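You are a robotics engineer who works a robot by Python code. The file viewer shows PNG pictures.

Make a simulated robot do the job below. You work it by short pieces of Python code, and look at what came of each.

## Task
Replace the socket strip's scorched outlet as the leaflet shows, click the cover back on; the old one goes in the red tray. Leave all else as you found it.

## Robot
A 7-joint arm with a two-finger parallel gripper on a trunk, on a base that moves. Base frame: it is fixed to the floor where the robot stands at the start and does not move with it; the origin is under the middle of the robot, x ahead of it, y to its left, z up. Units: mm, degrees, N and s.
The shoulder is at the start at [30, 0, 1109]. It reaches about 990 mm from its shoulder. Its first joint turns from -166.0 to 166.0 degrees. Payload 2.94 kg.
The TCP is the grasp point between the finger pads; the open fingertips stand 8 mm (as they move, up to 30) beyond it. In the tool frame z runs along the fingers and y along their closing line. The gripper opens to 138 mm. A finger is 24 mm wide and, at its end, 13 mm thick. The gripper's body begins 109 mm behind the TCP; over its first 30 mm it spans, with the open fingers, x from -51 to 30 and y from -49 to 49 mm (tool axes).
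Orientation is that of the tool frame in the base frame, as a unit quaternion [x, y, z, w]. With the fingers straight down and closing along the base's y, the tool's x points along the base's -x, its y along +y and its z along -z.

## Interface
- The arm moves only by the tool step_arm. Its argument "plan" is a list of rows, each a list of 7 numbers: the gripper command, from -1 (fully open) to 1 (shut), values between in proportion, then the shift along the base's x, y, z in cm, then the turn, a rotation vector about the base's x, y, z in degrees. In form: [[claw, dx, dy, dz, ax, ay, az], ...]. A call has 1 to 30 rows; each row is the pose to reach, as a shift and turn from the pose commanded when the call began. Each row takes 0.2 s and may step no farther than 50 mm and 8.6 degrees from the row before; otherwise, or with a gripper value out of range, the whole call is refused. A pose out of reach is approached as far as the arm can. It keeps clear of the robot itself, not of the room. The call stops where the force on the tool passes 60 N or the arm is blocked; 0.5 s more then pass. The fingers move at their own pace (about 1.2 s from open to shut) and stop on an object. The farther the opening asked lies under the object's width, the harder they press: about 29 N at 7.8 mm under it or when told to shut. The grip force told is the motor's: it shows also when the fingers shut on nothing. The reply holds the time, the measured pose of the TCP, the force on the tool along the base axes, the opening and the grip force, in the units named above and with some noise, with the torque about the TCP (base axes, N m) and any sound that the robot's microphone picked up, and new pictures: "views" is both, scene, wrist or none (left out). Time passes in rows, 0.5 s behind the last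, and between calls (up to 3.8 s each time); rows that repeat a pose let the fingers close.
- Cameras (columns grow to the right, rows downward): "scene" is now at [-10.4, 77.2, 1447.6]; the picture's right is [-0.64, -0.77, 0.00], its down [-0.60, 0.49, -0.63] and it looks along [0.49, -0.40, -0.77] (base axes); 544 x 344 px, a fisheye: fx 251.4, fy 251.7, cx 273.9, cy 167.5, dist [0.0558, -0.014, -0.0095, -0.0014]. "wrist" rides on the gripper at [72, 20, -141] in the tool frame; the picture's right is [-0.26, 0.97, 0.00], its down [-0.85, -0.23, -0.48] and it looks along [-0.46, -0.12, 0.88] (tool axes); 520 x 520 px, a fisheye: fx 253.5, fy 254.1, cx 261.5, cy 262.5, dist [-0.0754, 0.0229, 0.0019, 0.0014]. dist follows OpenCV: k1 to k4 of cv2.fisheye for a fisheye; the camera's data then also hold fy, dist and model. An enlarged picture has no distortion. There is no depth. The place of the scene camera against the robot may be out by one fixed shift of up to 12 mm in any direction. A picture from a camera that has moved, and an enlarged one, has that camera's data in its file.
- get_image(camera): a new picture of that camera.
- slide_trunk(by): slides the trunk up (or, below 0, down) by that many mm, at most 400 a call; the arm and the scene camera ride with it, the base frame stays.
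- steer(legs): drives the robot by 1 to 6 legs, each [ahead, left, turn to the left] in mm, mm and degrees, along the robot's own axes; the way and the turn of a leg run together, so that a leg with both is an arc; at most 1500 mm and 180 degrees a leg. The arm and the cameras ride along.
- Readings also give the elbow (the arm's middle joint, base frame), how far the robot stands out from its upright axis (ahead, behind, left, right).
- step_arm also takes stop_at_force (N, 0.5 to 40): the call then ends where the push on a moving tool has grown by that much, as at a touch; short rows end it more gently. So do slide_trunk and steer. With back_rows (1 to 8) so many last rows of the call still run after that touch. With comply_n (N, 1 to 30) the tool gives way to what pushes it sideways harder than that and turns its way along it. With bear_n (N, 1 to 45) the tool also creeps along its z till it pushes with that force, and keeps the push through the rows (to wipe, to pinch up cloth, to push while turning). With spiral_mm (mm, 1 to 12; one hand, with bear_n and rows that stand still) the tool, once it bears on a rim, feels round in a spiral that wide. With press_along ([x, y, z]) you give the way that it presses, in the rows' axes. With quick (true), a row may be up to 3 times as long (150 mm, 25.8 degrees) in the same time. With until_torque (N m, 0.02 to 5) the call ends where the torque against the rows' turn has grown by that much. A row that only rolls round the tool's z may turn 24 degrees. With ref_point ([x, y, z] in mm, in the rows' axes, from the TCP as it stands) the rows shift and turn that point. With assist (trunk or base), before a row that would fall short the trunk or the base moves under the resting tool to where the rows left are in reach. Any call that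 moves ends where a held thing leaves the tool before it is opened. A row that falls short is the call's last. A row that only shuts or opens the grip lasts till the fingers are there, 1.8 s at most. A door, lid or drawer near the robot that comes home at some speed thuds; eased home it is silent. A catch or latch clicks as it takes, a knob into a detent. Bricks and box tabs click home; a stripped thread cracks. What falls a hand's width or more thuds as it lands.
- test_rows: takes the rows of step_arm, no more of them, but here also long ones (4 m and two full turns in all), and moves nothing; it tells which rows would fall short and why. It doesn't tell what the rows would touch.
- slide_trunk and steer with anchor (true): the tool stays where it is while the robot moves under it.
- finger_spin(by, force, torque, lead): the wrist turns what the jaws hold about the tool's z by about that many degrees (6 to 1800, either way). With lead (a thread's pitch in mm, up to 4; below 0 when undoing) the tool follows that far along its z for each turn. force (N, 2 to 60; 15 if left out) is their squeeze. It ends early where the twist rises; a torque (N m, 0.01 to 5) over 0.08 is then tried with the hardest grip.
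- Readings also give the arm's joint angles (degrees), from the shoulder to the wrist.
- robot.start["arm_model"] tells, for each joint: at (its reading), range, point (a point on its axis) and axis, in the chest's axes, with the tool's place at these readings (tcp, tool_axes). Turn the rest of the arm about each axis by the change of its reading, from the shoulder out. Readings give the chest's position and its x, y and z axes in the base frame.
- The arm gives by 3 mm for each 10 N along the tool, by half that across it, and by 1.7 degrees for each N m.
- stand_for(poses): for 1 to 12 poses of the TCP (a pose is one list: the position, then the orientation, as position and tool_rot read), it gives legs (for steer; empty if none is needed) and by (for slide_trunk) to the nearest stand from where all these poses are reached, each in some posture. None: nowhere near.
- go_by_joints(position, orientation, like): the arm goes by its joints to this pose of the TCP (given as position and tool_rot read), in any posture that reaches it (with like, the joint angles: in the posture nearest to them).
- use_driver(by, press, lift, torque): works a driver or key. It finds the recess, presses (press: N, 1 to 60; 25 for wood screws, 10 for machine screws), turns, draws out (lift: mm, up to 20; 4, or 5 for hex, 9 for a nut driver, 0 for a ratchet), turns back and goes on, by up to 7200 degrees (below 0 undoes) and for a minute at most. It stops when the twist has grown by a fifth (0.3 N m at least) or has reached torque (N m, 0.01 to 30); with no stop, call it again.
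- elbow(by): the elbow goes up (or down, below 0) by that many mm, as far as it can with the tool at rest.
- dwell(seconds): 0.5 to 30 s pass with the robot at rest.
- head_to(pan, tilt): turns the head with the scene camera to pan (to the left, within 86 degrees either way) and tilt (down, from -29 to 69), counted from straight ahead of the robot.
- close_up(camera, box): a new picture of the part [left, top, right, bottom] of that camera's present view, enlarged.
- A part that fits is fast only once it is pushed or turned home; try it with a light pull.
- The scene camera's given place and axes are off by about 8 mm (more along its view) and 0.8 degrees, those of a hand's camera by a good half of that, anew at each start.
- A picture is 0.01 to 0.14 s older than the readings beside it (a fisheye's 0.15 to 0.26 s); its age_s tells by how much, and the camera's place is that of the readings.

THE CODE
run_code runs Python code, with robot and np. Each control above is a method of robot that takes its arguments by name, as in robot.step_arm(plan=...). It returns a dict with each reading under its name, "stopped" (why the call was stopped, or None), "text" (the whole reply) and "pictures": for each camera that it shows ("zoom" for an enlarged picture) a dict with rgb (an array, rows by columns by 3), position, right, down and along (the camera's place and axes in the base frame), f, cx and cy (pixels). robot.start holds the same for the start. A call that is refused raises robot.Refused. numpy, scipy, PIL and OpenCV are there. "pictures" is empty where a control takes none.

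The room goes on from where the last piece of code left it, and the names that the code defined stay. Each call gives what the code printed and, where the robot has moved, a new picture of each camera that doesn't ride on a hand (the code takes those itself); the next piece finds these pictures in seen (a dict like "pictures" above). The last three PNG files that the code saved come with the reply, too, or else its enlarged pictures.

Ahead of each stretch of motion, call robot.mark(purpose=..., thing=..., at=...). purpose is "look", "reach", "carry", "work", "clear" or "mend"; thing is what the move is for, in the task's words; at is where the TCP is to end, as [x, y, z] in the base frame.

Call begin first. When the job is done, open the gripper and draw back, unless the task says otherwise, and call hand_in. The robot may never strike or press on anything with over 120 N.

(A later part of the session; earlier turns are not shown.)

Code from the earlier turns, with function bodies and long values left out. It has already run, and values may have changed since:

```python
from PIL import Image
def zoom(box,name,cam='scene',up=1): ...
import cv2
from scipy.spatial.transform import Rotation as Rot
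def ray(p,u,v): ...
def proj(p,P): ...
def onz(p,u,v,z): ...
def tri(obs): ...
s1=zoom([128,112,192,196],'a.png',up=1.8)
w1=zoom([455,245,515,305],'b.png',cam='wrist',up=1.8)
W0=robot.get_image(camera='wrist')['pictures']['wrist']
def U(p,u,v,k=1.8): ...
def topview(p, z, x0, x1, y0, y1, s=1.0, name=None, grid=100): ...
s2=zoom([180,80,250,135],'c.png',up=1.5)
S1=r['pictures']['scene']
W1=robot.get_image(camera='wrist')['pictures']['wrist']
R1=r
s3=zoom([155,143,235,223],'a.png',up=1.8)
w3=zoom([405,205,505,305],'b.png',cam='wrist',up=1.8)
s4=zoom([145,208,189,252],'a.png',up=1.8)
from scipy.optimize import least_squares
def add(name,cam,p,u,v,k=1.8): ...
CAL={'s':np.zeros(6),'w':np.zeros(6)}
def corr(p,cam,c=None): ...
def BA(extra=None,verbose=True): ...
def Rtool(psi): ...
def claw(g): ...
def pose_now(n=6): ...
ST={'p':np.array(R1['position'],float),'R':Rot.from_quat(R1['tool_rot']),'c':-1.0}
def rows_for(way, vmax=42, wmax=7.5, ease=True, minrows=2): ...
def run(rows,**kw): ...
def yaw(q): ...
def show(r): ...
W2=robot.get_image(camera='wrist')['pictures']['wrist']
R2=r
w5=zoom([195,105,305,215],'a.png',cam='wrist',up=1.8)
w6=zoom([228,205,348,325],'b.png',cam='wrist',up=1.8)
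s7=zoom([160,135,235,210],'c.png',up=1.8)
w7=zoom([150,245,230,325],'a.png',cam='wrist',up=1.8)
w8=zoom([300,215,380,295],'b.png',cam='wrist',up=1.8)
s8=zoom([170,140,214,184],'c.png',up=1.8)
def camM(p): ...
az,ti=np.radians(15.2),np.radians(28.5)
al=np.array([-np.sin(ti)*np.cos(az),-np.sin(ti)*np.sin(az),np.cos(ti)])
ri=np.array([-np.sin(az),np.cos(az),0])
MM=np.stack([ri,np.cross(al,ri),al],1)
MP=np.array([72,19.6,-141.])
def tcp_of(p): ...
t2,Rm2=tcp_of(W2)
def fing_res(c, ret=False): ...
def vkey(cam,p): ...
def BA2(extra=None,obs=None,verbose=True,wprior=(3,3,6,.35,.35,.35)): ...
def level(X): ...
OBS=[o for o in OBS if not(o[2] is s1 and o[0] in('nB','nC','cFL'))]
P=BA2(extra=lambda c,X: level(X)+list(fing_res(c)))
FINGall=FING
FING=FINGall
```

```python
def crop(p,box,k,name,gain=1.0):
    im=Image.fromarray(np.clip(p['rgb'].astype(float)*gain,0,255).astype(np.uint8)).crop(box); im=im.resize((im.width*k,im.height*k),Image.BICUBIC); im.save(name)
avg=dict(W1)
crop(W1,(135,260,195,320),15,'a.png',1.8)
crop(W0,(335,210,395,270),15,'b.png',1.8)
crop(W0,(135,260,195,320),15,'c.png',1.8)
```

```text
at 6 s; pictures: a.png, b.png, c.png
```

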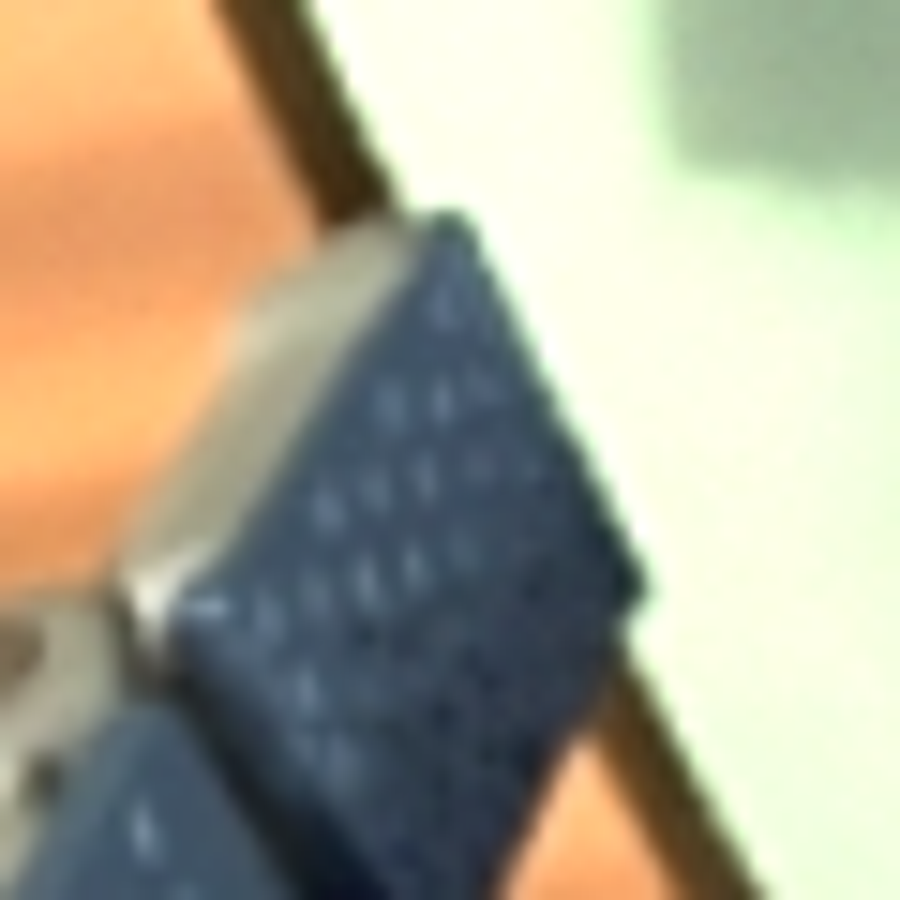

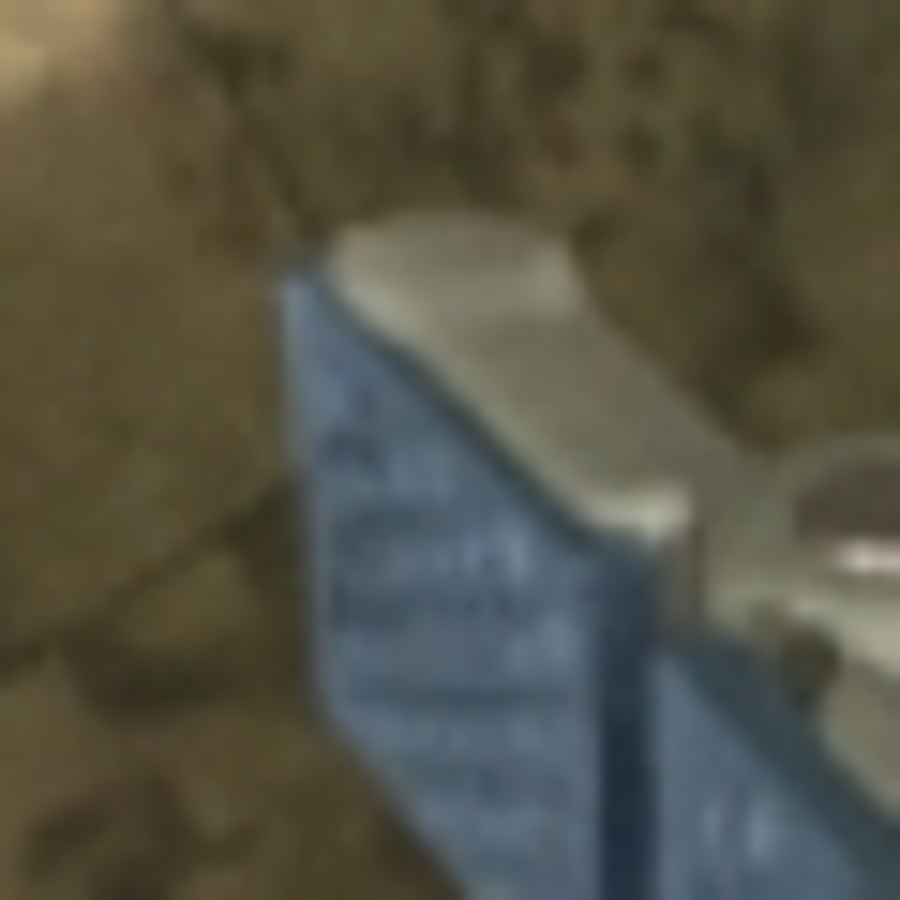

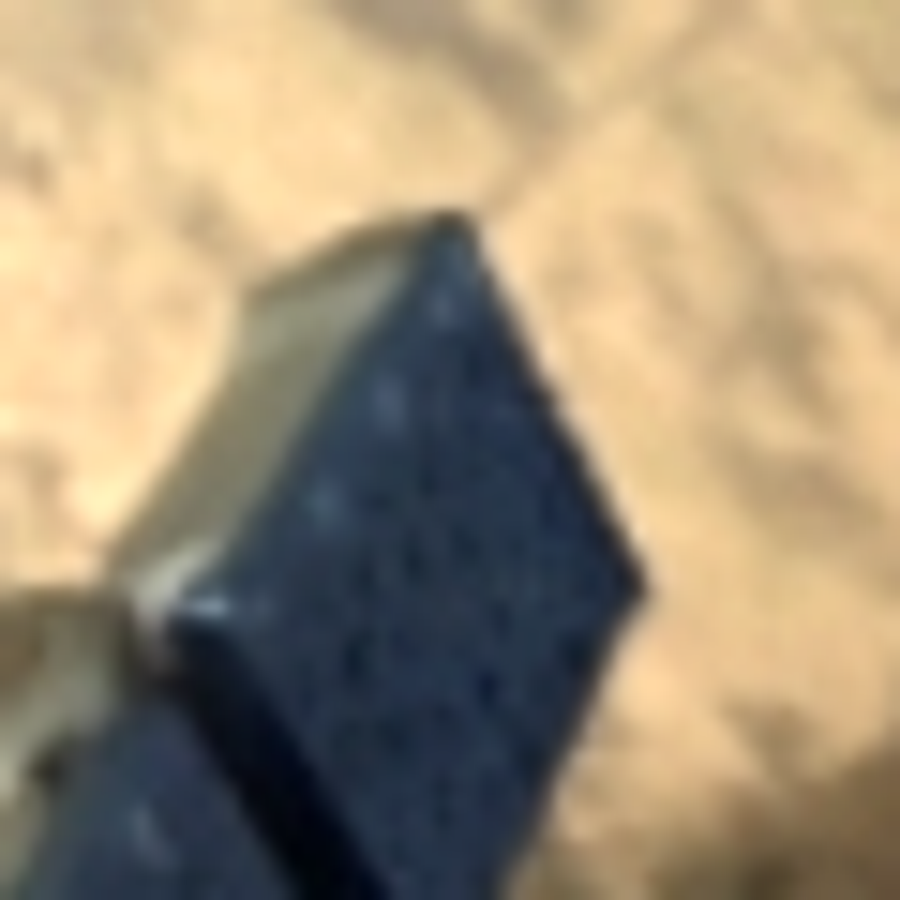

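```python
def tipfit(obs):
    A=[];b=[]
    for p,u,v,sx,sy in obs:
        t,Rm=tcp_of(p); o,d=ray(corr(p,'w'),u,v); o=Rm.T@(o-t); d=Rm.T@d
        M=np.eye(3)-np.outer(d,d); A.append(M@np.diag([sx,sy,1])); b.append(M@o)
    A=np.vstack(A); b=np.concatenate(b); x=np.linalg.lstsq(A,b,rcond=None)[0]; return x,np.abs(A@x-b).max()
c15=lambda x0,u: x0+(u+.5)/15-.5
print('open',tipfit([(W0,c15(135,466),c15(260,210),1,-1),(W0,c15(135,650),c15(260,590),-1,-1),(W0,c15(335,282),c15(210,272),1,1),(W0,c15(335,322),c15(210,705),-1,1)]))
print('88',tipfit([(p,(u+.5)/1.8-.5,(v+.5)/1.8-.5,sx,sy) for p,c,u,v,sx,sy in FING[:4]]))
def frame():
    global C0,EX,EN
    C0=np.mean([P[k] for k in('cFL','cFR','cRL','cRR')],0)
    EX=(P['cFR']-P['cFL']+P['cRR']-P['cRL']); EX[2]=0; EX/=np.linalg.norm(EX); EN=np.array([-EX[1],EX[0],0])
    print(C0,np.degrees(np.arctan2(EX[1],EX[0])))
frame()
def loc(X): X=np.array(X)-C0; return np.array([X@EX,X@EN,X[2]+C0[2]])
def wld(a,b,z): return np.r_[(C0+a*EX+b*EN)[:2],z]
for k in P: print(k,loc(P[k]))
def px(p,cam,u,v,k=1.8): return ray(corr(p,cam),(u+.5)/k-.5,(v+.5)/k-.5)
def T(*obs):
    X,e=tri([(corr(p,c),(u+.5)/1.8-.5,(v+.5)/1.8-.5) for p,c,u,v in obs]); return loc(X),e
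def onplane(p,cam,u,v,axis,val,k=1.8):
    o,d=px(p,cam,u,v,k); o=loc(o); d=np.array([d@EX,d@EN,d[2]]); return o+d*(val-o[axis])/d[axis]
print('base FL bottom',T((s3,'s',251,753),(s1,'s',401,645),(w1,'w',156,639),(w3,'w',609,301)))
print('spare bottom',T((s4,'s',480,688),(s1,'s',441,943),(w1,'w',376,324)),T((s4,'s',701,544),(s1,'s',549,840),(w1,'w',213,403)))
print('spare shoulder',T((s4,'s',420,623),(s1,'s',402,886),(w1,'w',510,375)),T((s4,'s',649,474),(s1,'s',514,781),(w1,'w',320,456)))
print('leaflet corner',T((s3,'s',120,372),(s1,'s',150,431),(w3,'w',444,646)))
```

```text
open (array([11.43, 68.39, -2.36]), np.float64(0.5387829327177087))
88 (array([11.78, 45.63, 12.05]), np.float64(0.18314884778094243))
[701.59  -1.34 852.74] -67.93317104276743
bFR [ 70.37 -18.24 853.56]
bRR [ 70.26  18.5  853.84]
cFL [-101.29  -29.53  852.83]
cFLb [-101.97  -29.13  835.66]
cFR [101.51 -29.96 852.59]
cFRb [100.9  -29.15 836.16]
cRL [-101.57   29.53  852.75]
cRR [101.35  29.96 852.78]
n1 [-155.12 -104.56  846.41]
n2 [-155.42  -89.19  846.27]
nA [-130.86  -79.16  846.  ]
nB [-130.48 -114.62  845.67]
nC [-166.16 -115.4   846.14]
nD [-167.03  -79.28  845.81]
nb [-139.48  -96.5   846.19]
o1 [ -7.72  -6.44 854.82]
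o2 [  7.42  -6.51 854.9 ]
ob [ -0.14   9.57 854.56]
rFL [-58.87   7.32 854.3 ]
rFR [-45.63   6.91 854.61]
rRL [-58.39  12.51 855.01]
rRR [-45.26  12.21 855.04]
tFR [119.79 -11.29 810.43]
u1 [ 51.91   7.78 854.96]
u2 [ 51.82  -7.4  854.56]
base FL bottom (array([-97.04, -25.29, 807.26]), [0.5, 0.83, 0.84, 0.57])
spare bottom (array([-168.92, -116.7 ,  805.73]), [0.04, 0.99, 1.0]) (array([-127.72, -115.64,  804.88]), [0.15, 0.18, 0.04])
spare shoulder (array([-168.56, -117.8 ,  836.16]), [0.23, 0.19, 0.33]) (array([-127.3 , -115.52,  833.6 ]), [0.23, 0.21, 0.03])
leaflet corner (array([-73.93, 110.06, 812.96]), [0.21, 0.31, 0.35])
at 6 s; pictures: none, as the robot has not moved
```

```python
def wp():
    return robot.get_image(camera='wrist')['pictures']['wrist']
def where():
    p=wp(); t,Rm=tcp_of(p); y=yaw(Rot.from_matrix(Rm).as_quat())
    zt=Rm[:,2]
    print('cam-TCP',t,'local',loc(t),'yaw %.2f'%y[0],'tilt(ex,en)',np.degrees([zt@EX,zt@EN])); return t,Rm,p
def sync():
    t,Rm,p=where(); ST['p']=t; ST['R']=Rot.from_matrix(Rm); return p
def hold(c,n=1): return [[float(c),0,0,0,0,0,0]]*n
def withgrip(rows,c,n=1): return rows+[[float(c)]+rows[-1][1:]]*n
PSI=-67.93; RW=Rtool(PSI)
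sync()
G_COV=wld(0,0,855.5)
robot.mark(purpose='reach',thing='cover',at=G_COV.tolist())
rows=rows_for([(wld(0,0,885),RW,claw(80)),(G_COV,RW,claw(74))],vmax=22)
r=run(rows); t,Rm,W3=where()
Image.fromarray(W3['rgb']).resize((1040,1040),Image.LANCZOS).save('a.png')
s9=zoom([165,145,235,215],'b.png',up=1.8)
```

```text
cam-TCP [707.81  -4.18 923.85] local [  4.97   4.69 923.85] yaw -67.72 tilt(ex,en) [-0.18  0.06]
t 7.8 pos [698.9, 0.2, 856.5] cmd [701.59  -1.34 855.5 ] yaw (np.float64(-68.07967477919921), array([ 0.32, -0.35])) F [-0.2, 0.9, -0.4] T [-0.03, 0.0, 0.03] gap 73.6 grip 0.0 stop None
["joints allow a turn about the tool's z of: [320.0, -130.0]"]
cam-TCP [699.19  -0.44 855.41] local [ -1.73  -1.89 855.41] yaw -68.12 tilt(ex,en) [0.48 0.04]
at 8 s; pictures: scene, a.png, b.png
```

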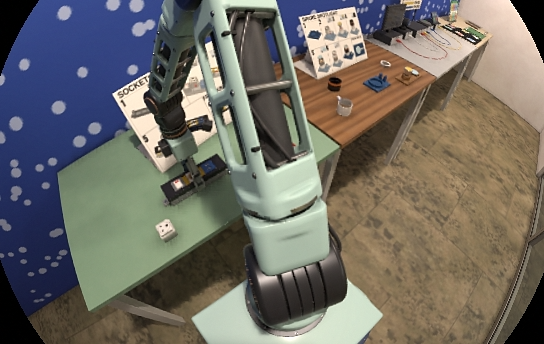

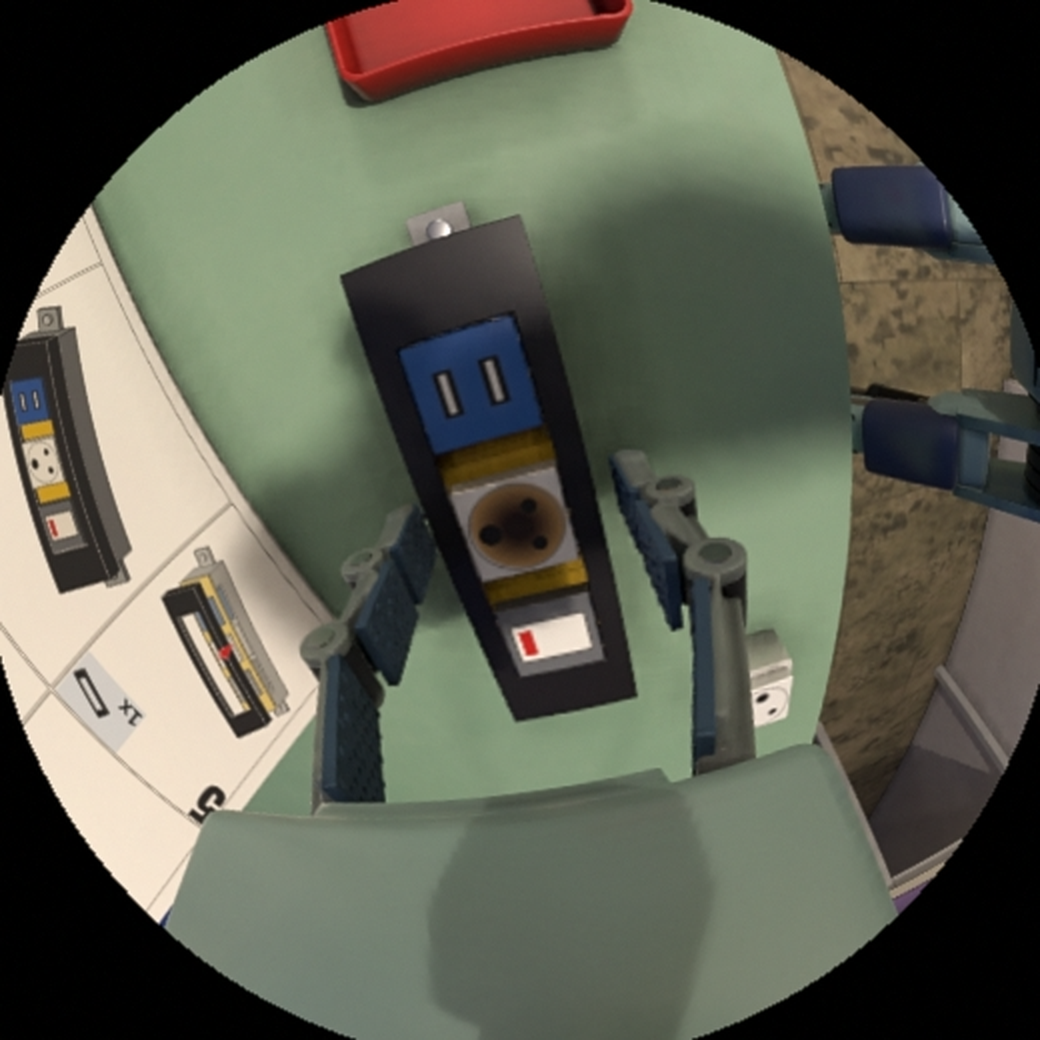

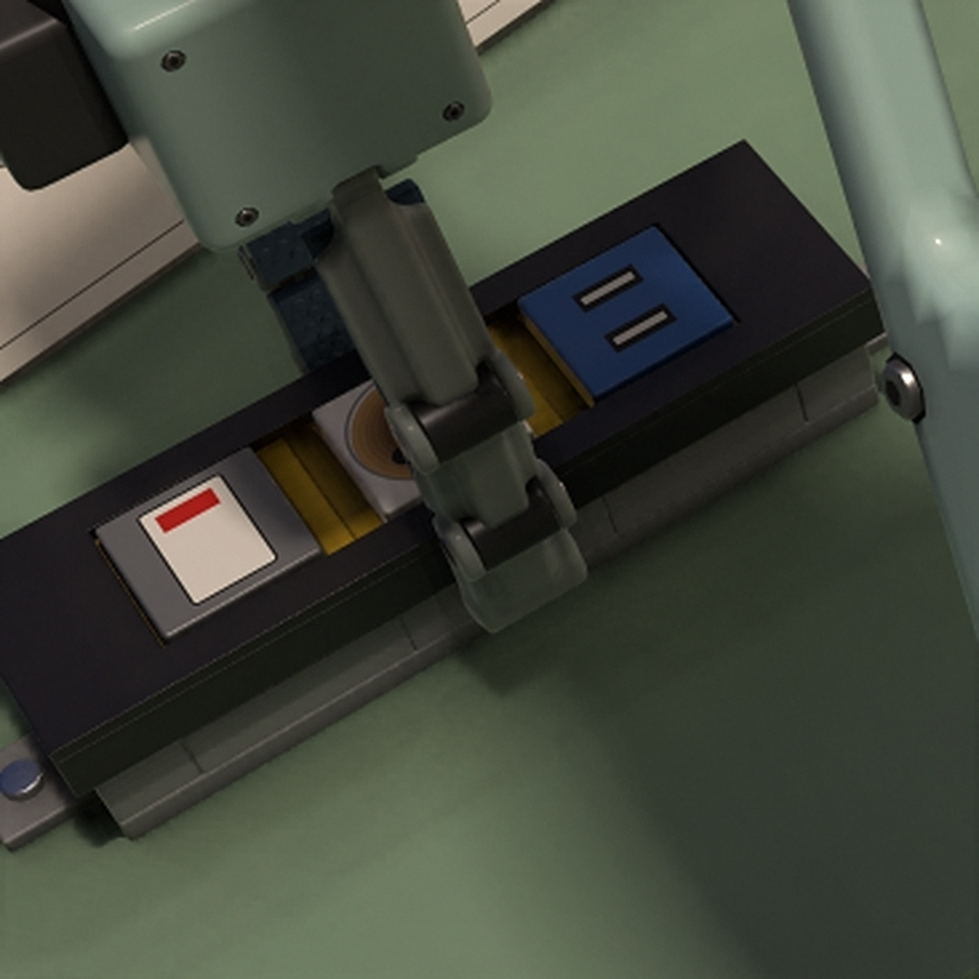

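```python
w9=zoom([160,95,290,225],'a.png',cam='wrist',up=1.8)
w10=zoom([195,215,345,365],'b.png',cam='wrist',up=1.8)
def overlay(p,cam,pts,name,k=1.8,gain=1.5,lines=None):
    im=np.clip(cv2.resize(p['rgb'],None,fx=k,fy=k,interpolation=cv2.INTER_CUBIC).astype(float)*gain,0,255).astype(np.uint8)
    q=corr(p,cam)
    for n,X in pts.items():
        u,v=(proj(q,X)[0]+.5)*k-.5
        if 0<u<im.shape[1] and 0<v<im.shape[0]:
            cv2.drawMarker(im,(int(round(u)),int(round(v))),(0,255,0),cv2.MARKER_CROSS,10,1); print(n,round(u),round(v),end='; ')
    for L in (lines or []):
        uv=((proj(q,np.array(L))+.5)*k-.5)
        cv2.polylines(im,[np.round(uv*16).astype(np.int32)],True,(0,255,255),1,cv2.LINE_AA,4)
    print()
    Image.fromarray(im).save(name)
overlay(w9,'w',P,'a.png'); overlay(w10,'w',P,'b.png')
```

```text
bFR 678 542; bRR 372 637; cFR 703 177; cFRb 700 214; cRR 158 364; tFR 524 118; u1 513 770; u2 634 735; 
cFL 747 795; cFLb 724 717; cRL 379 867; o1 448 326; o2 416 220; ob 308 303; rFL 446 647; rFR 424 577; rRL 410 655; rRR 387 585;
at 8 s; pictures: a.png, b.png
```

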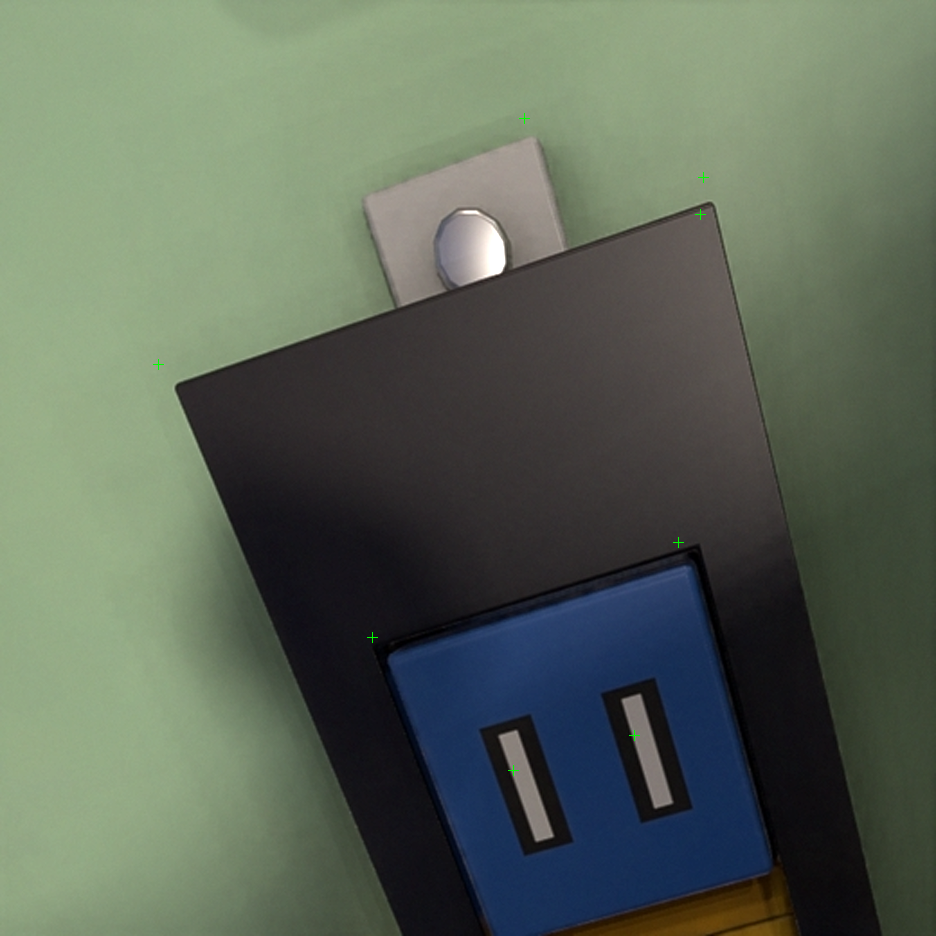

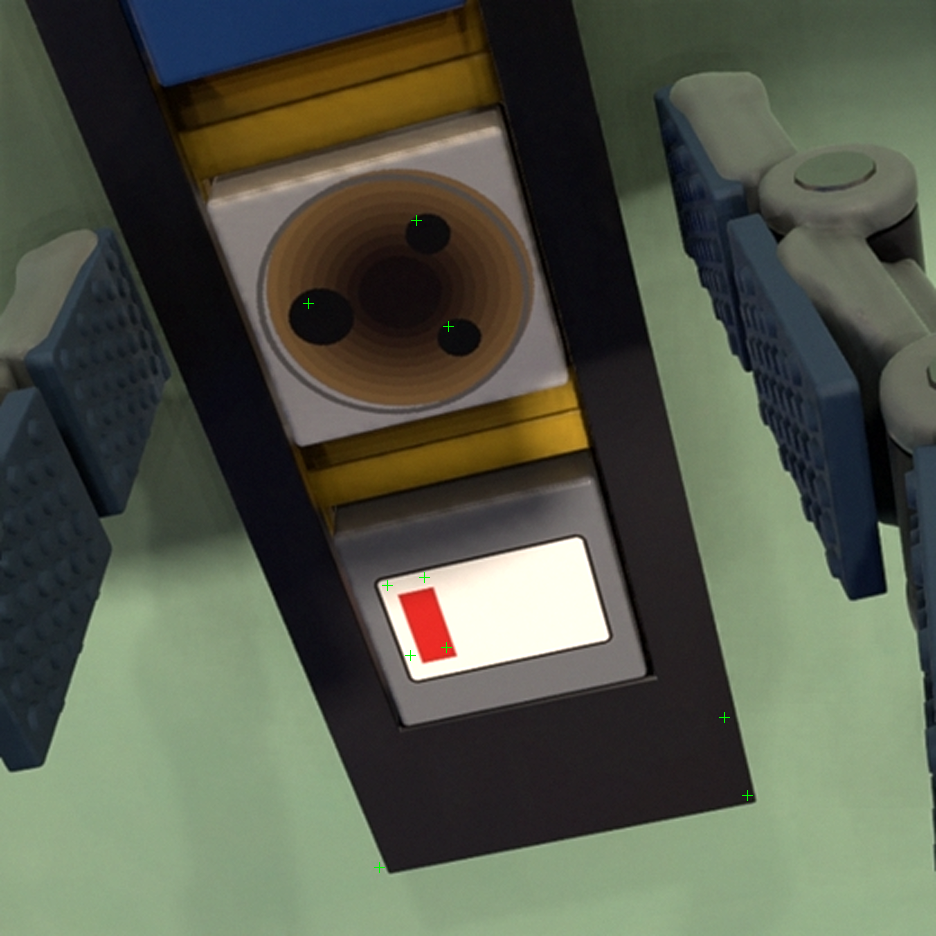

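```python
for p,cam,d in [
 (w9,'w',dict(cRR=(175,386),cFR=(714,202),bRR=(387,657),bFR=(695,563),tRR=(363,198),tFR=(538,137),u1=(526,786),u2=(647,751))),
 (w10,'w',dict(cRL=(389,873),cFL=(756,801),ob=(321,316),o1=(459,337),o2=(428,233),rRR=(398,595),rFR=(433,587),rFL=(457,656),rRL=(423,663))),
 (s9,'s',dict(cRR=(744,140),cFL=(51,755),u1=(608,288),u2=(640,328),rRL=(155,518),rRR=(212,487),rFR=(221,502),rFL=(164,533))),
 ]:
    for n,(u,v) in d.items(): add(n,cam,p,u,v)
import inspect
VP=np.array([.7,.7,.7,.2,.2,.2])
def BA3(extra=None,obs=None,verbose=True,wprior=(3,3,6,.35,.35,.35)):
    global VIEW
    obs=OBS if obs is None else obs
    names=sorted({o[0] for o in obs}); names=[n for n in names if sum(o[0]==n for o in obs)>1]
    ob=[o for o in obs if o[0] in names]
    X0=np.array([tri([(corr(o[2],o[1]),o[3],o[4]) for o in ob if o[0]==n])[0] for n in names])
    keys=sorted({vkey(o[1],o[2]) for o in ob}); nk=len(keys)
    lc=np.array([camM(p).T@ray(p,u,v)[1] for n,cam,p,u,v in ob]); Ms=np.array([camM(o[2]) for o in ob]); Os=np.array([o[2]['position'] for o in ob])
    ki=np.array([keys.index(vkey(o[1],o[2])) for o in ob]); ni=np.array([names.index(o[0]) for o in ob]); ci=np.array([o[1]=='w' for o in ob]).astype(int)
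    pri=np.array([VP if k[0]=='w' else [.5,.5,.5,.05,.05,.05] for k in keys])
    def f(x):
        C=x[:12].reshape(2,6); V=x[12:12+6*nk].reshape(-1,6); X=x[12+6*nk:].reshape(-1,3)
        c=C[ci]+V[ki]
        o=Os+np.einsum('nij,nj->ni',Ms,c[:,:3]); d=np.einsum('nij,nj->ni',Ms,Rot.from_rotvec(np.radians(c[:,3:])).apply(lc))
        D=X[ni]-o; sg=0.08+np.linalg.norm(D,axis=1)*0.0004
        res=[(np.cross(D,d)/sg[:,None]).ravel(),C[0]/np.array([8,8,12,.6,.6,.6]),C[1]/np.array(wprior),(V/pri).ravel()]
        if extra: res.append(np.array(extra({'s':C[0],'w':C[1]},dict(zip(names,X)))))
        return np.concatenate(res)
    sol=least_squares(f,np.r_[CAL['s'],CAL['w'],np.zeros(6*nk),X0.ravel()],loss='soft_l1',f_scale=2)
    CAL['s'],CAL['w']=sol.x[:6],sol.x[6:12]
    P=dict(zip(names,sol.x[12+6*nk:].reshape(-1,3)))
    sd=np.sqrt(np.diag(np.linalg.inv(sol.jac.T@sol.jac)))
    rr=np.linalg.norm(f(sol.x)[:3*len(ob)].reshape(-1,3),axis=1)
    print(CAL,'sd',sd[:12],'cost',sol.cost)
    VIEW=dict(zip(keys,sol.x[12:12+6*nk].reshape(-1,6)))
    for k,v in VIEW.items(): print(k[0],np.array(k[1:]),v)
    ER.clear()
    for n in names: ER[n]=np.round([e for e,o in zip(rr,ob) if o[0]==n],1)
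    return P
ER={}
FT=[[(p,(u+.5)/1.8-.5,(v+.5)/1.8-.5,sx,sy) for p,c,u,v,sx,sy in FING[:4]],
    [(w10,(u+.5)/1.8-.5,(v+.5)/1.8-.5,sx,sy) for u,v,sx,sy in [(655,97,1,1),(108,230,1,-1),(170,375,-1,-1)]]]
P=BA3(extra=lambda c,X: level(X)+list(fing_res(c)))
frame()
for k in P: print(k,loc(P[k]),ER[k])
print([tipfit(f) for f in FT])
def tool_from(p,c):
    # true tool pose for a picture whose total correction is c
    q=corr(p,'w',c); Mq=camM(q)@Rot.from_rotvec(np.radians(CAL['w'][3:])).as_matrix().T
    pos=q['position']-Mq@CAL['w'][:3]; Rm=Mq@MM.T; return pos-Rm@MP,Rm
def tell(t,Rm,s=''):
    print(s,'local',loc(t),'yaw rel %.2f'%(np.degrees(np.arctan2(Rm[:,0]@EN,Rm[:,0]@EX))),'tilt(ex,en)',np.degrees([Rm[:,2]@EX,Rm[:,2]@EN]))
for w in (W2,W3): tell(*tool_from(w,CAL['w']+VIEW[vkey('w',w)]),'seen'); tell(*tcp_of(w),'read')
```

```text
{'s': array([ 6.89, 10.84, 10.21, -0.4 , -0.09, -0.34]), 'w': array([  1.33,  -2.4 , -15.4 ,   0.33,  -0.01,   0.15])} sd [2.56 4.05 4.6  0.16 0.2  0.14 0.52 2.67 5.03 0.14 0.15 0.12] cost 60.68042498480574
s [ -10.4   77.2 1447.6] [ 0.1   0.12  0.07 -0.02  0.01 -0.01]
s [ 219.7  -95.8 1447.6] [-0.14  0.1   0.14 -0.01 -0.01 -0.  ]
s [ 220.1  -96.  1447.6] [ 0.05  0.29 -0.18 -0.04 -0.   -0.01]
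w [ 266.1 -297.9 1103.6] [ 0.05  0.13 -0.07 -0.09  0.14  0.  ]
w [ 618.5 -336.6 1103.4] [ 0.24  0.32  0.12  0.01 -0.03  0.02]
w [707.3 -73.5 997. ] [-0.7  -1.08 -0.92  0.   -0.13  0.11]
w [ 717.   -78.7 1064.6] [ 0.36  0.59  0.06  0.13 -0.04  0.18]
[701.29  -1.48 852.56] -68.01862489961188
bFR [ 70.2  -18.54 853.66] [1.9 1.5 1.3 2.6 0.6 1.8]
bRR [ 70.13  18.36 853.92] [0.7 0.9 0.6 0.7 0.8]
cFL [-101.31  -29.58  852.63] [1.  2.  0.6 0.7 1.1 0.7 0.2]
cFLb [-102.02  -29.16  835.48] [1.6 0.7 2.2 0.3]
cFR [101.5  -29.93 852.41] [1.5 2.6 3.2 1.  1.1 0.8]
cFRb [100.86 -29.23 836.18] [0.2 0.1]
cRL [-101.63   29.58  852.55] [0.4 0.5 0.6 0.7 0.3 0.7 0.4]
cRR [101.44  29.93 852.65] [0.3 0.5 1.1 0.5 0.6 0.2]
n1 [-155.18 -104.58  846.16] [0.5 0.4 0.7 1.1]
n2 [-155.48  -89.21  846.03] [0.3 0.4 0.2 0.2]
nA [-130.92  -79.19  845.79] [0.6 0.5 0.8 0.6]
nB [-130.53 -114.64  845.45] [0.7 0.8 0.2]
nC [-166.23 -115.42  845.88] [0.7 0.6 0.3]
nD [-167.1   -79.3   845.56] [0.4 0.2 0.4 0.3]
nb [-139.54  -96.52  845.95] [0.2 0.2 0.2 0.2]
o1 [ -7.71  -6.51 854.69] [0.5 0.5 0.2 0.5 0.3 0.4]
o2 [  7.42  -6.59 854.79] [0.7 0.1 0.2 0.3 0.3]
ob [ -0.17   9.45 854.51] [0.7 1.  1.1 0.5 0.2 0.2]
rFL [-58.83   7.23 854.3 ] [0.5 0.7 0.3 0.3 0.4]
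rFR [-45.6    7.   854.54] [0.9 0.6 1.6 1.1 0.7]
rRL [-58.49  12.32 854.74] [0.4 1.  2.5 1.  0.5]
rRR [-45.29  12.16 854.93] [0.7 1.  0.6 0.3 0.6]
tFR [119.8  -11.61 810.68] [0.5 0.1 0.4]
tRR [119.75  11.82 811.34] [0.2 0.1]
u1 [ 51.9    7.66 854.92] [0.4 0.3 0.5 0.1 0.4]
u2 [ 51.86  -7.54 854.61] [0.7 1.7 0.9 0.2 0.2]
[(array([11.87, 46.02, 13.47]), np.float64(0.19988175400695507)), (array([11.61, 36.9 , 16.37]), np.float64(0.39447750357818734))]
seen local [  4.71   4.86 923.89] yaw rel 0.12 tilt(ex,en) [-0.07 -0.03]
read local [  4.95   5.03 923.85] yaw rel 0.30 tilt(ex,en) [-0.18  0.06]
seen local [ -0.11  -0.89 855.72] yaw rel -0.26 tilt(ex,en) [0.5 0.1]
read local [ -1.74  -1.57 855.41] yaw rel -0.10 tilt(ex,en) [0.48 0.04]
at 8 s; pictures: none, as the robot has not moved
```

```python
PSI=np.degrees(np.arctan2(EX[1],EX[0])); RW=Rtool(PSI)
t,Rm=tool_from(W3,CAL['w']+VIEW[vkey('w',W3)])
ST['p']=t; ST['R']=Rot.from_matrix(Rm)
G_COV=wld(0,0,856.2)
rows=rows_for([(G_COV,RW,claw(66))],minrows=1,ease=False)
rows=withgrip(rows,1.0,1)
r=run(rows)
t,Rm,W4=where()
w11=zoom([160,95,290,225],'a.png',cam='wrist',up=1.8)
w12=zoom([195,215,345,365],'b.png',cam='wrist',up=1.8)
s10=zoom([165,145,235,215],'c.png',up=1.8)
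```

```text
t 8.9 pos [699.8, -0.1, 855.9] cmd [701.29  -1.48 856.2 ] yaw (np.float64(-68.07880430363899), array([0.03, 0.25])) F [1.1, -0.3, -0.2] T [-0.18, 0.0, 0.01] gap 59.5 grip 28.2 stop None
["joints allow a turn about the tool's z of: [320.0, -130.0]"]
cam-TCP [700.47  -0.56 855.85] local [ -1.16  -0.41 855.85] yaw -67.95 tilt(ex,en) [-0.25  0.07]
at 9 s; pictures: scene, a.png, b.png, c.png
```

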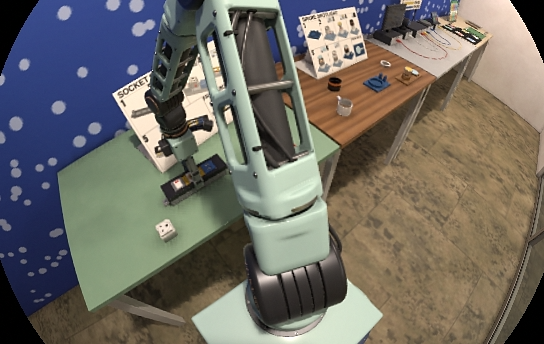

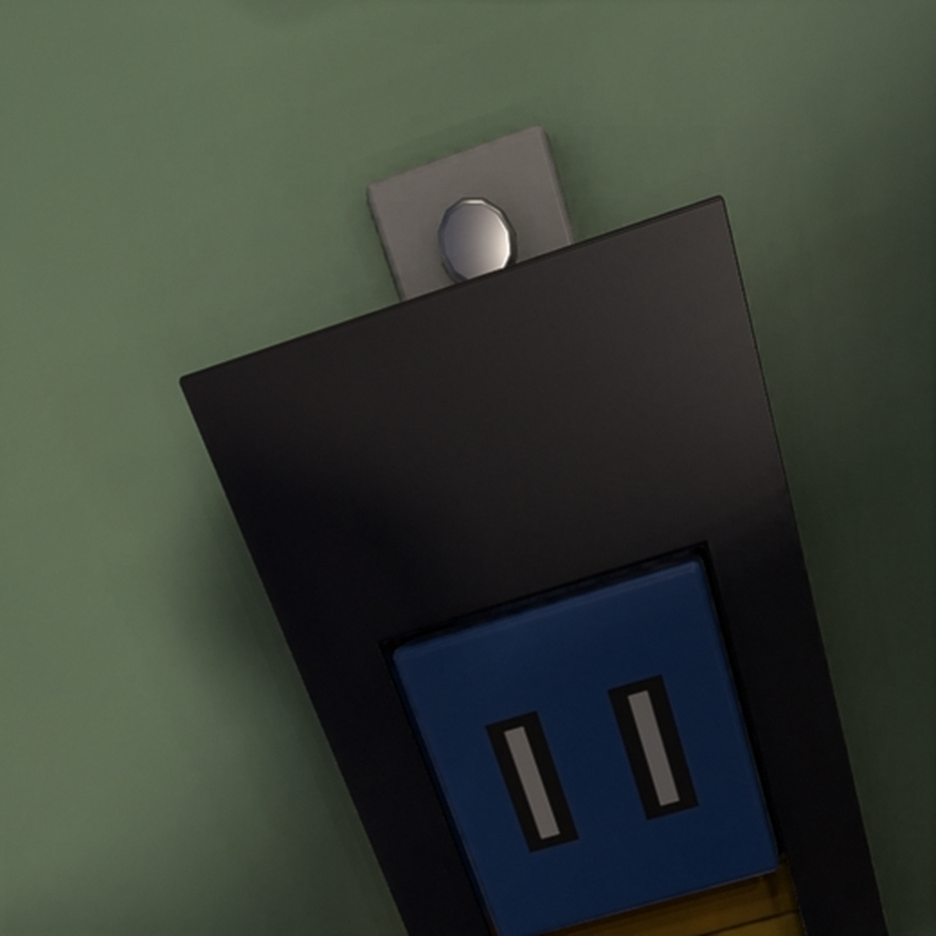

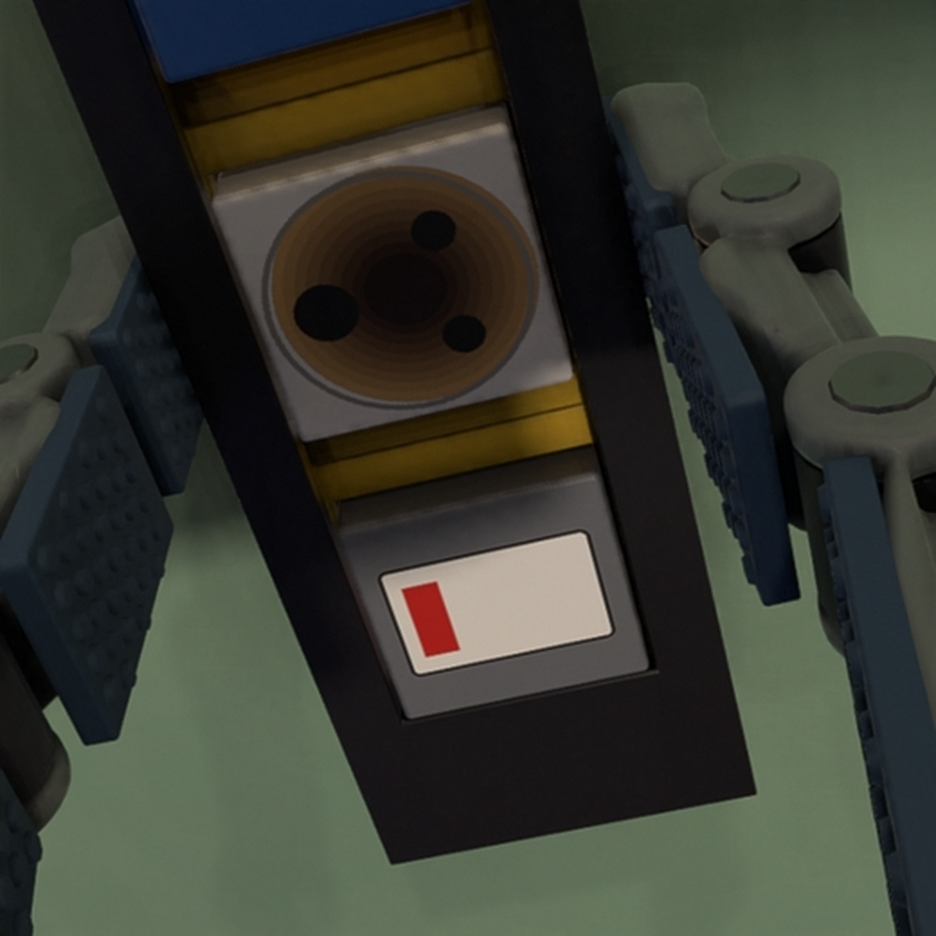

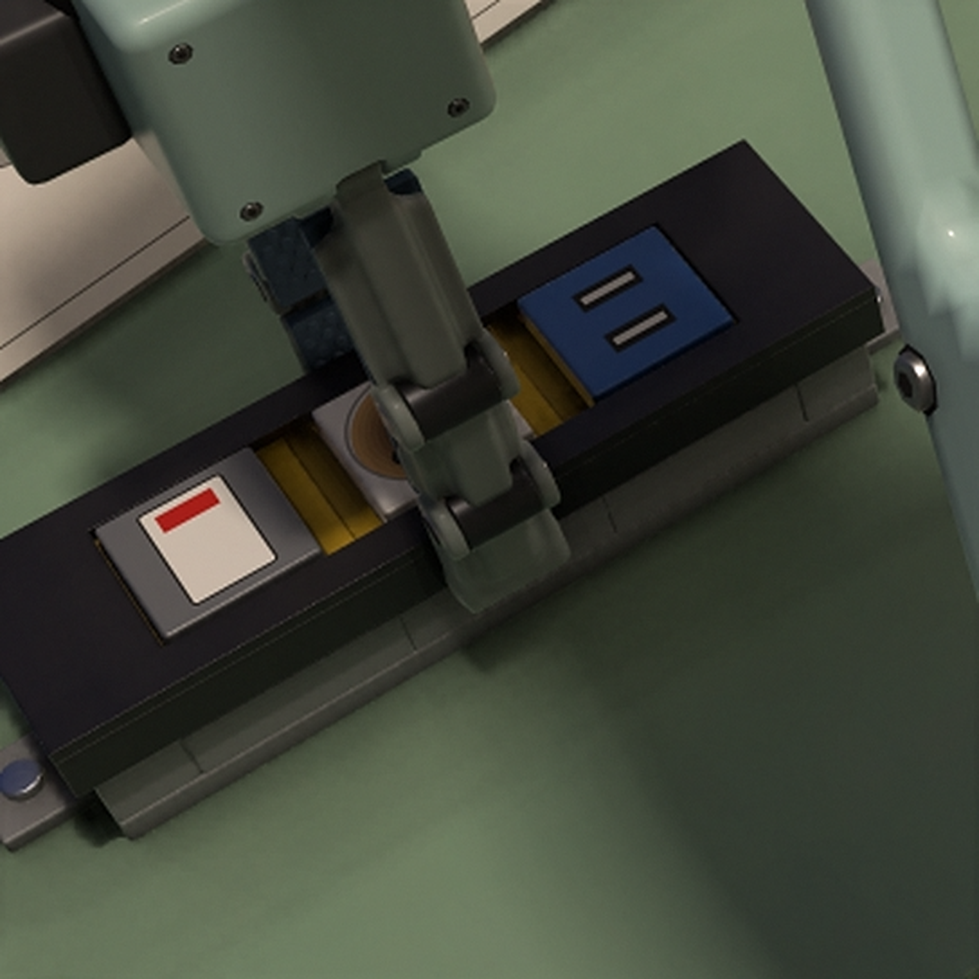

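```python
def pnp(obs,PP=None,prior=(2,2,2,.6,.6,.6),quiet=False):
    # obs: list of (pic,{name:(u,v)}) ; returns total correction of that view
    PP=P if PP is None else PP
    def f(v):
        res=[]
        for p,d in obs:
            q=corr(p,'w',CAL['w']+v)
            for n,(u,vv) in d.items():
                o,dd=ray(q,(u+.5)/1.8-.5,(vv+.5)/1.8-.5); D=PP[n]-o; res+=list(np.cross(D,dd)/(0.08+np.linalg.norm(D)*0.0004))
        return np.r_[res,v/np.array(prior)]
    s=least_squares(f,np.zeros(6),loss='soft_l1',f_scale=2)
    t,Rm=tool_from(obs[0][0],CAL['w']+s.x)
    if not quiet: print('res',np.round(np.linalg.norm(f(s.x)[:-6].reshape(-1,3),axis=1),1),'v',s.x); tell(t,Rm,'seen')
    return CAL['w']+s.x,t,Rm
REF_COV=[(w11,dict(cRR=(179,380),cFR=(722,196),bRR=(392,653),bFR=(702,558),tRR=(367,187),tFR=(544,126),u1=(532,783),u2=(654,748))),
 (w12,dict(cRL=(391,864),cFL=(757,795),ob=(326,313),o1=(464,333),o2=(433,230),rRR=(402,590),rFR=(437,582),rFL=(460,650),rRL=(426,657)))]
cC,tC,RC=pnp(REF_COV)
robot.mark(purpose='work',thing='cover',at=wld(0,0,890).tolist())
rows=[[1,0,0,z/10,0,0,0] for z in (1.5,3,5,7,9,11,14,18,24,30,34)]
r=run(rows); print(r['text'])
t,Rm,W5=where()
Image.fromarray(W5['rgb']).resize((1040,1040),Image.LANCZOS).save('a.png')
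s11=zoom([155,135,235,215],'b.png',up=1.8)
```

```text
res [0.7 1.6 0.7 1.4 0.1 0.6 0.2 0.8 0.7 0.2 0.5 1.  0.6 0.6 0.8 0.1 0.8] v [ 0.33 -0.35 -0.4   0.1  -0.26  0.05]
seen local [ -0.3   -0.17 855.89] yaw rel -0.10 tilt(ex,en) [-0.11  0.25]
t 11.6 pos [701.0, 1.8, 889.9] cmd [701.29  -1.48 890.2 ] yaw (np.float64(-68.07880430363899), array([0.03, 0.25])) F [0.3, -0.2, 0.2] T [-0.01, 0.03, -0.04] gap 59.5 grip 28.7 stop None
heard pop
["joints allow a turn about the tool's z of: [320.0, -130.0]", 'heard: pop']
time_s: 11.6
position: [701.0, 1.8, 889.9]
tool_rot: [0.829, -0.56, -0.001, -0.002]
force: [0.3, -0.2, 0.2]
ft_torque: [-0.01, 0.03, -0.04]
finger_gap: 59.5
grasp_force: 28.7
joint angles: [24.6, 29.6, 26.9, 114.2, -19.6, 40.5, -75.2]
elbow: [492.9, -144.5, 1404.6]
joints allow a turn about the tool's z of: [320.0, -130.0]
trunk travel left (down, up): [-329.0, 125.0]
robot x, y, heading: [257.1, -161.7, 22.4]
stands out: [521.0, 283.0, 283.0, 283.0]
chest position: [259.3, -163.3, 1108.6]
chest axes: [[0.9241, 0.3821, -0.0001], [-0.3821, 0.9241, 0.0], [0.0001, 0.0, 1.0]]
head pan, tilt: [-39.7, 50.8]
heard: pop
cam-TCP [700.22  -0.27 888.73] local [ -1.51  -0.55 888.73] yaw -67.95 tilt(ex,en) [-0.23  0.12]
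at 12 s; pictures: scene, a.png, b.png
```

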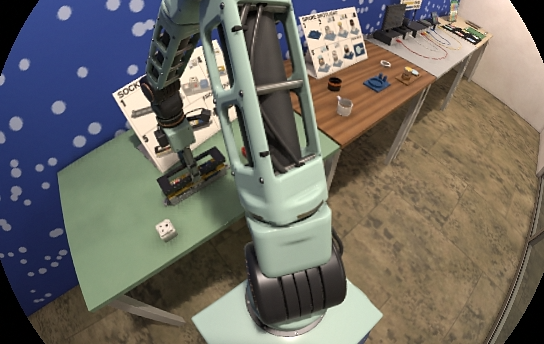

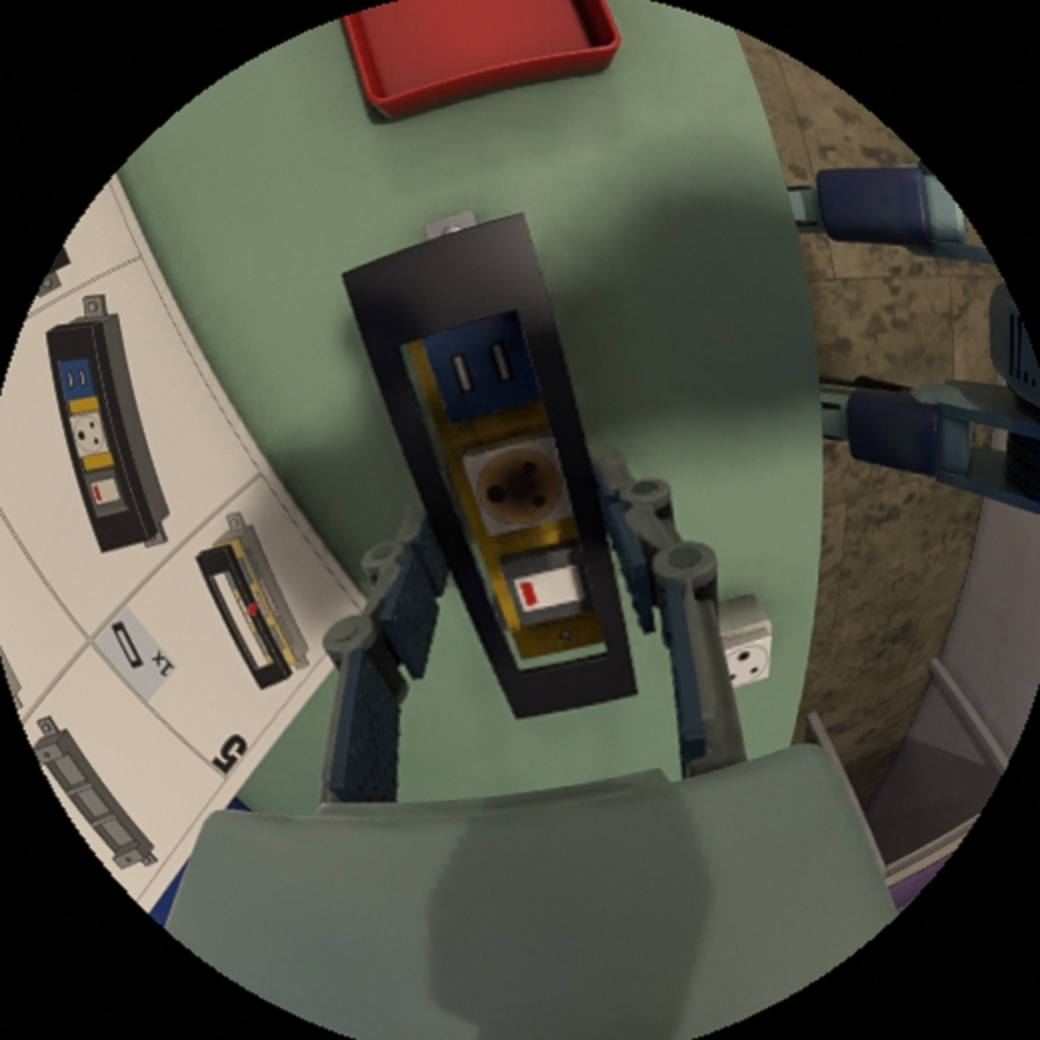

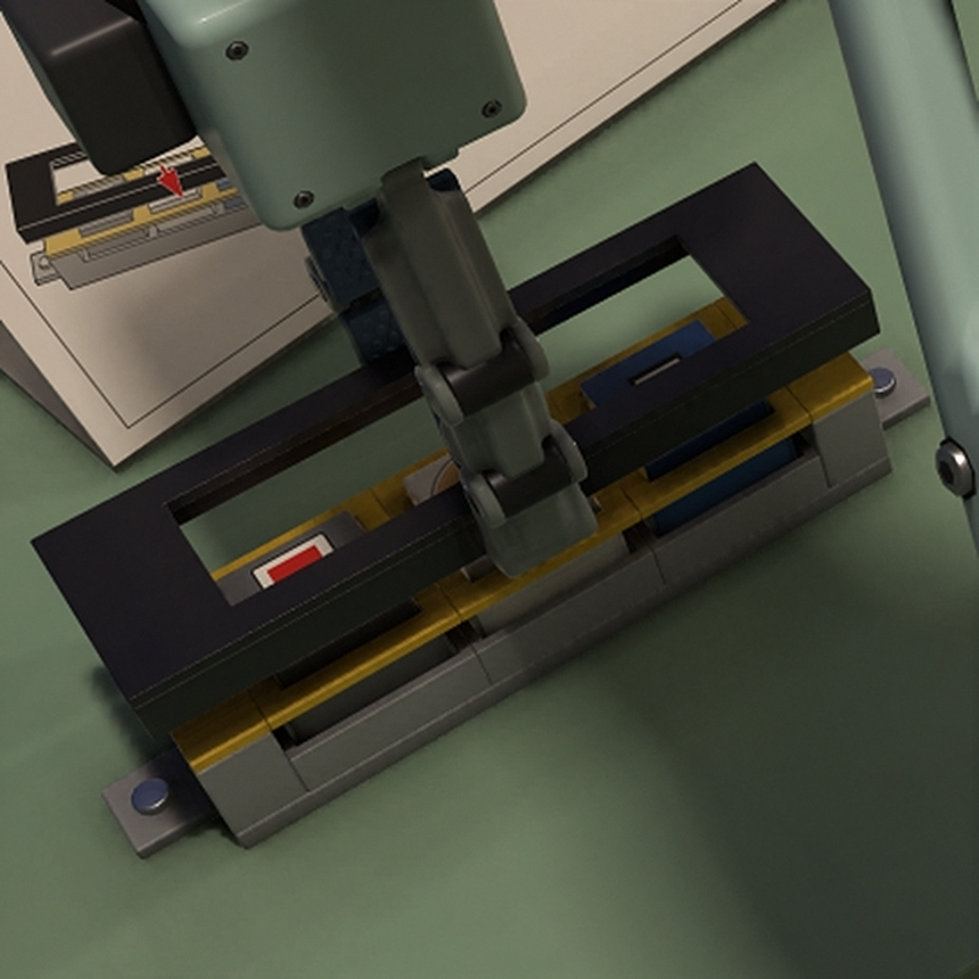

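```python
w13=zoom([160,95,290,225],'a.png',cam='wrist',up=1.8)
w14=zoom([195,215,345,365],'b.png',cam='wrist',up=1.8)
Sx=robot.get_image(camera='scene')['pictures']['scene']
def topl(p,cam,z,a0,a1,b0,b1,s=1.0,name=None,grid=50,gain=1.0,c=None):
    q=corr(p,cam,c)
    A,B=np.meshgrid(np.arange(a0,a1,1/s),np.arange(b1,b0,-1/s))
    X=C0[None,:]*[1,1,0]+A.ravel()[:,None]*EX+B.ravel()[:,None]*EN+[0,0,z]
    uv=proj(q,X).astype(np.float32)
    im=cv2.remap(p['rgb'],uv[:,0].reshape(A.shape),uv[:,1].reshape(A.shape),cv2.INTER_CUBIC)
    im=np.ascontiguousarray(np.clip(im.astype(float)*gain,0,255).astype(np.uint8))
    if grid:
        for a in np.arange(np.ceil(a0/grid)*grid,a1,grid):
            k=int((a-a0)*s); cv2.line(im,(k,0),(k,im.shape[0]),(255,255,0),1); cv2.putText(im,str(int(a)),(k+2,12),0,0.4,(255,255,255),1)
        for b in np.arange(np.ceil(b0/grid)*grid,b1,grid):
            k=int((b1-b)*s); cv2.line(im,(0,k),(im.shape[1],k),(255,255,0),1); cv2.putText(im,str(int(b)),(2,k-2),0,0.4,(255,255,255),1)
    if name: Image.fromarray(im).save(name)
    return im
topl(S1,'s',805,-520,420,-220,260,s=1.2,name='c.png')
print('table edge',onplane(s3,'s',787,978,2,805),onplane(s3,'s',978,866,2,805))
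print('tray', [onplane(s2,'s',u,v,2,805,k=1.5) for u,v in [(180,517),(412,605),(648,385)]])
```

```text
table edge [ -21.41 -165.08  805.  ] [  31.73 -169.03  805.  ]
tray [array([181.42,  14.92, 805.  ]), array([183.5 , -89.07, 805.  ]), array([329.01, -90.5 , 805.  ])]
at 12 s; pictures: a.png, b.png, c.png
```

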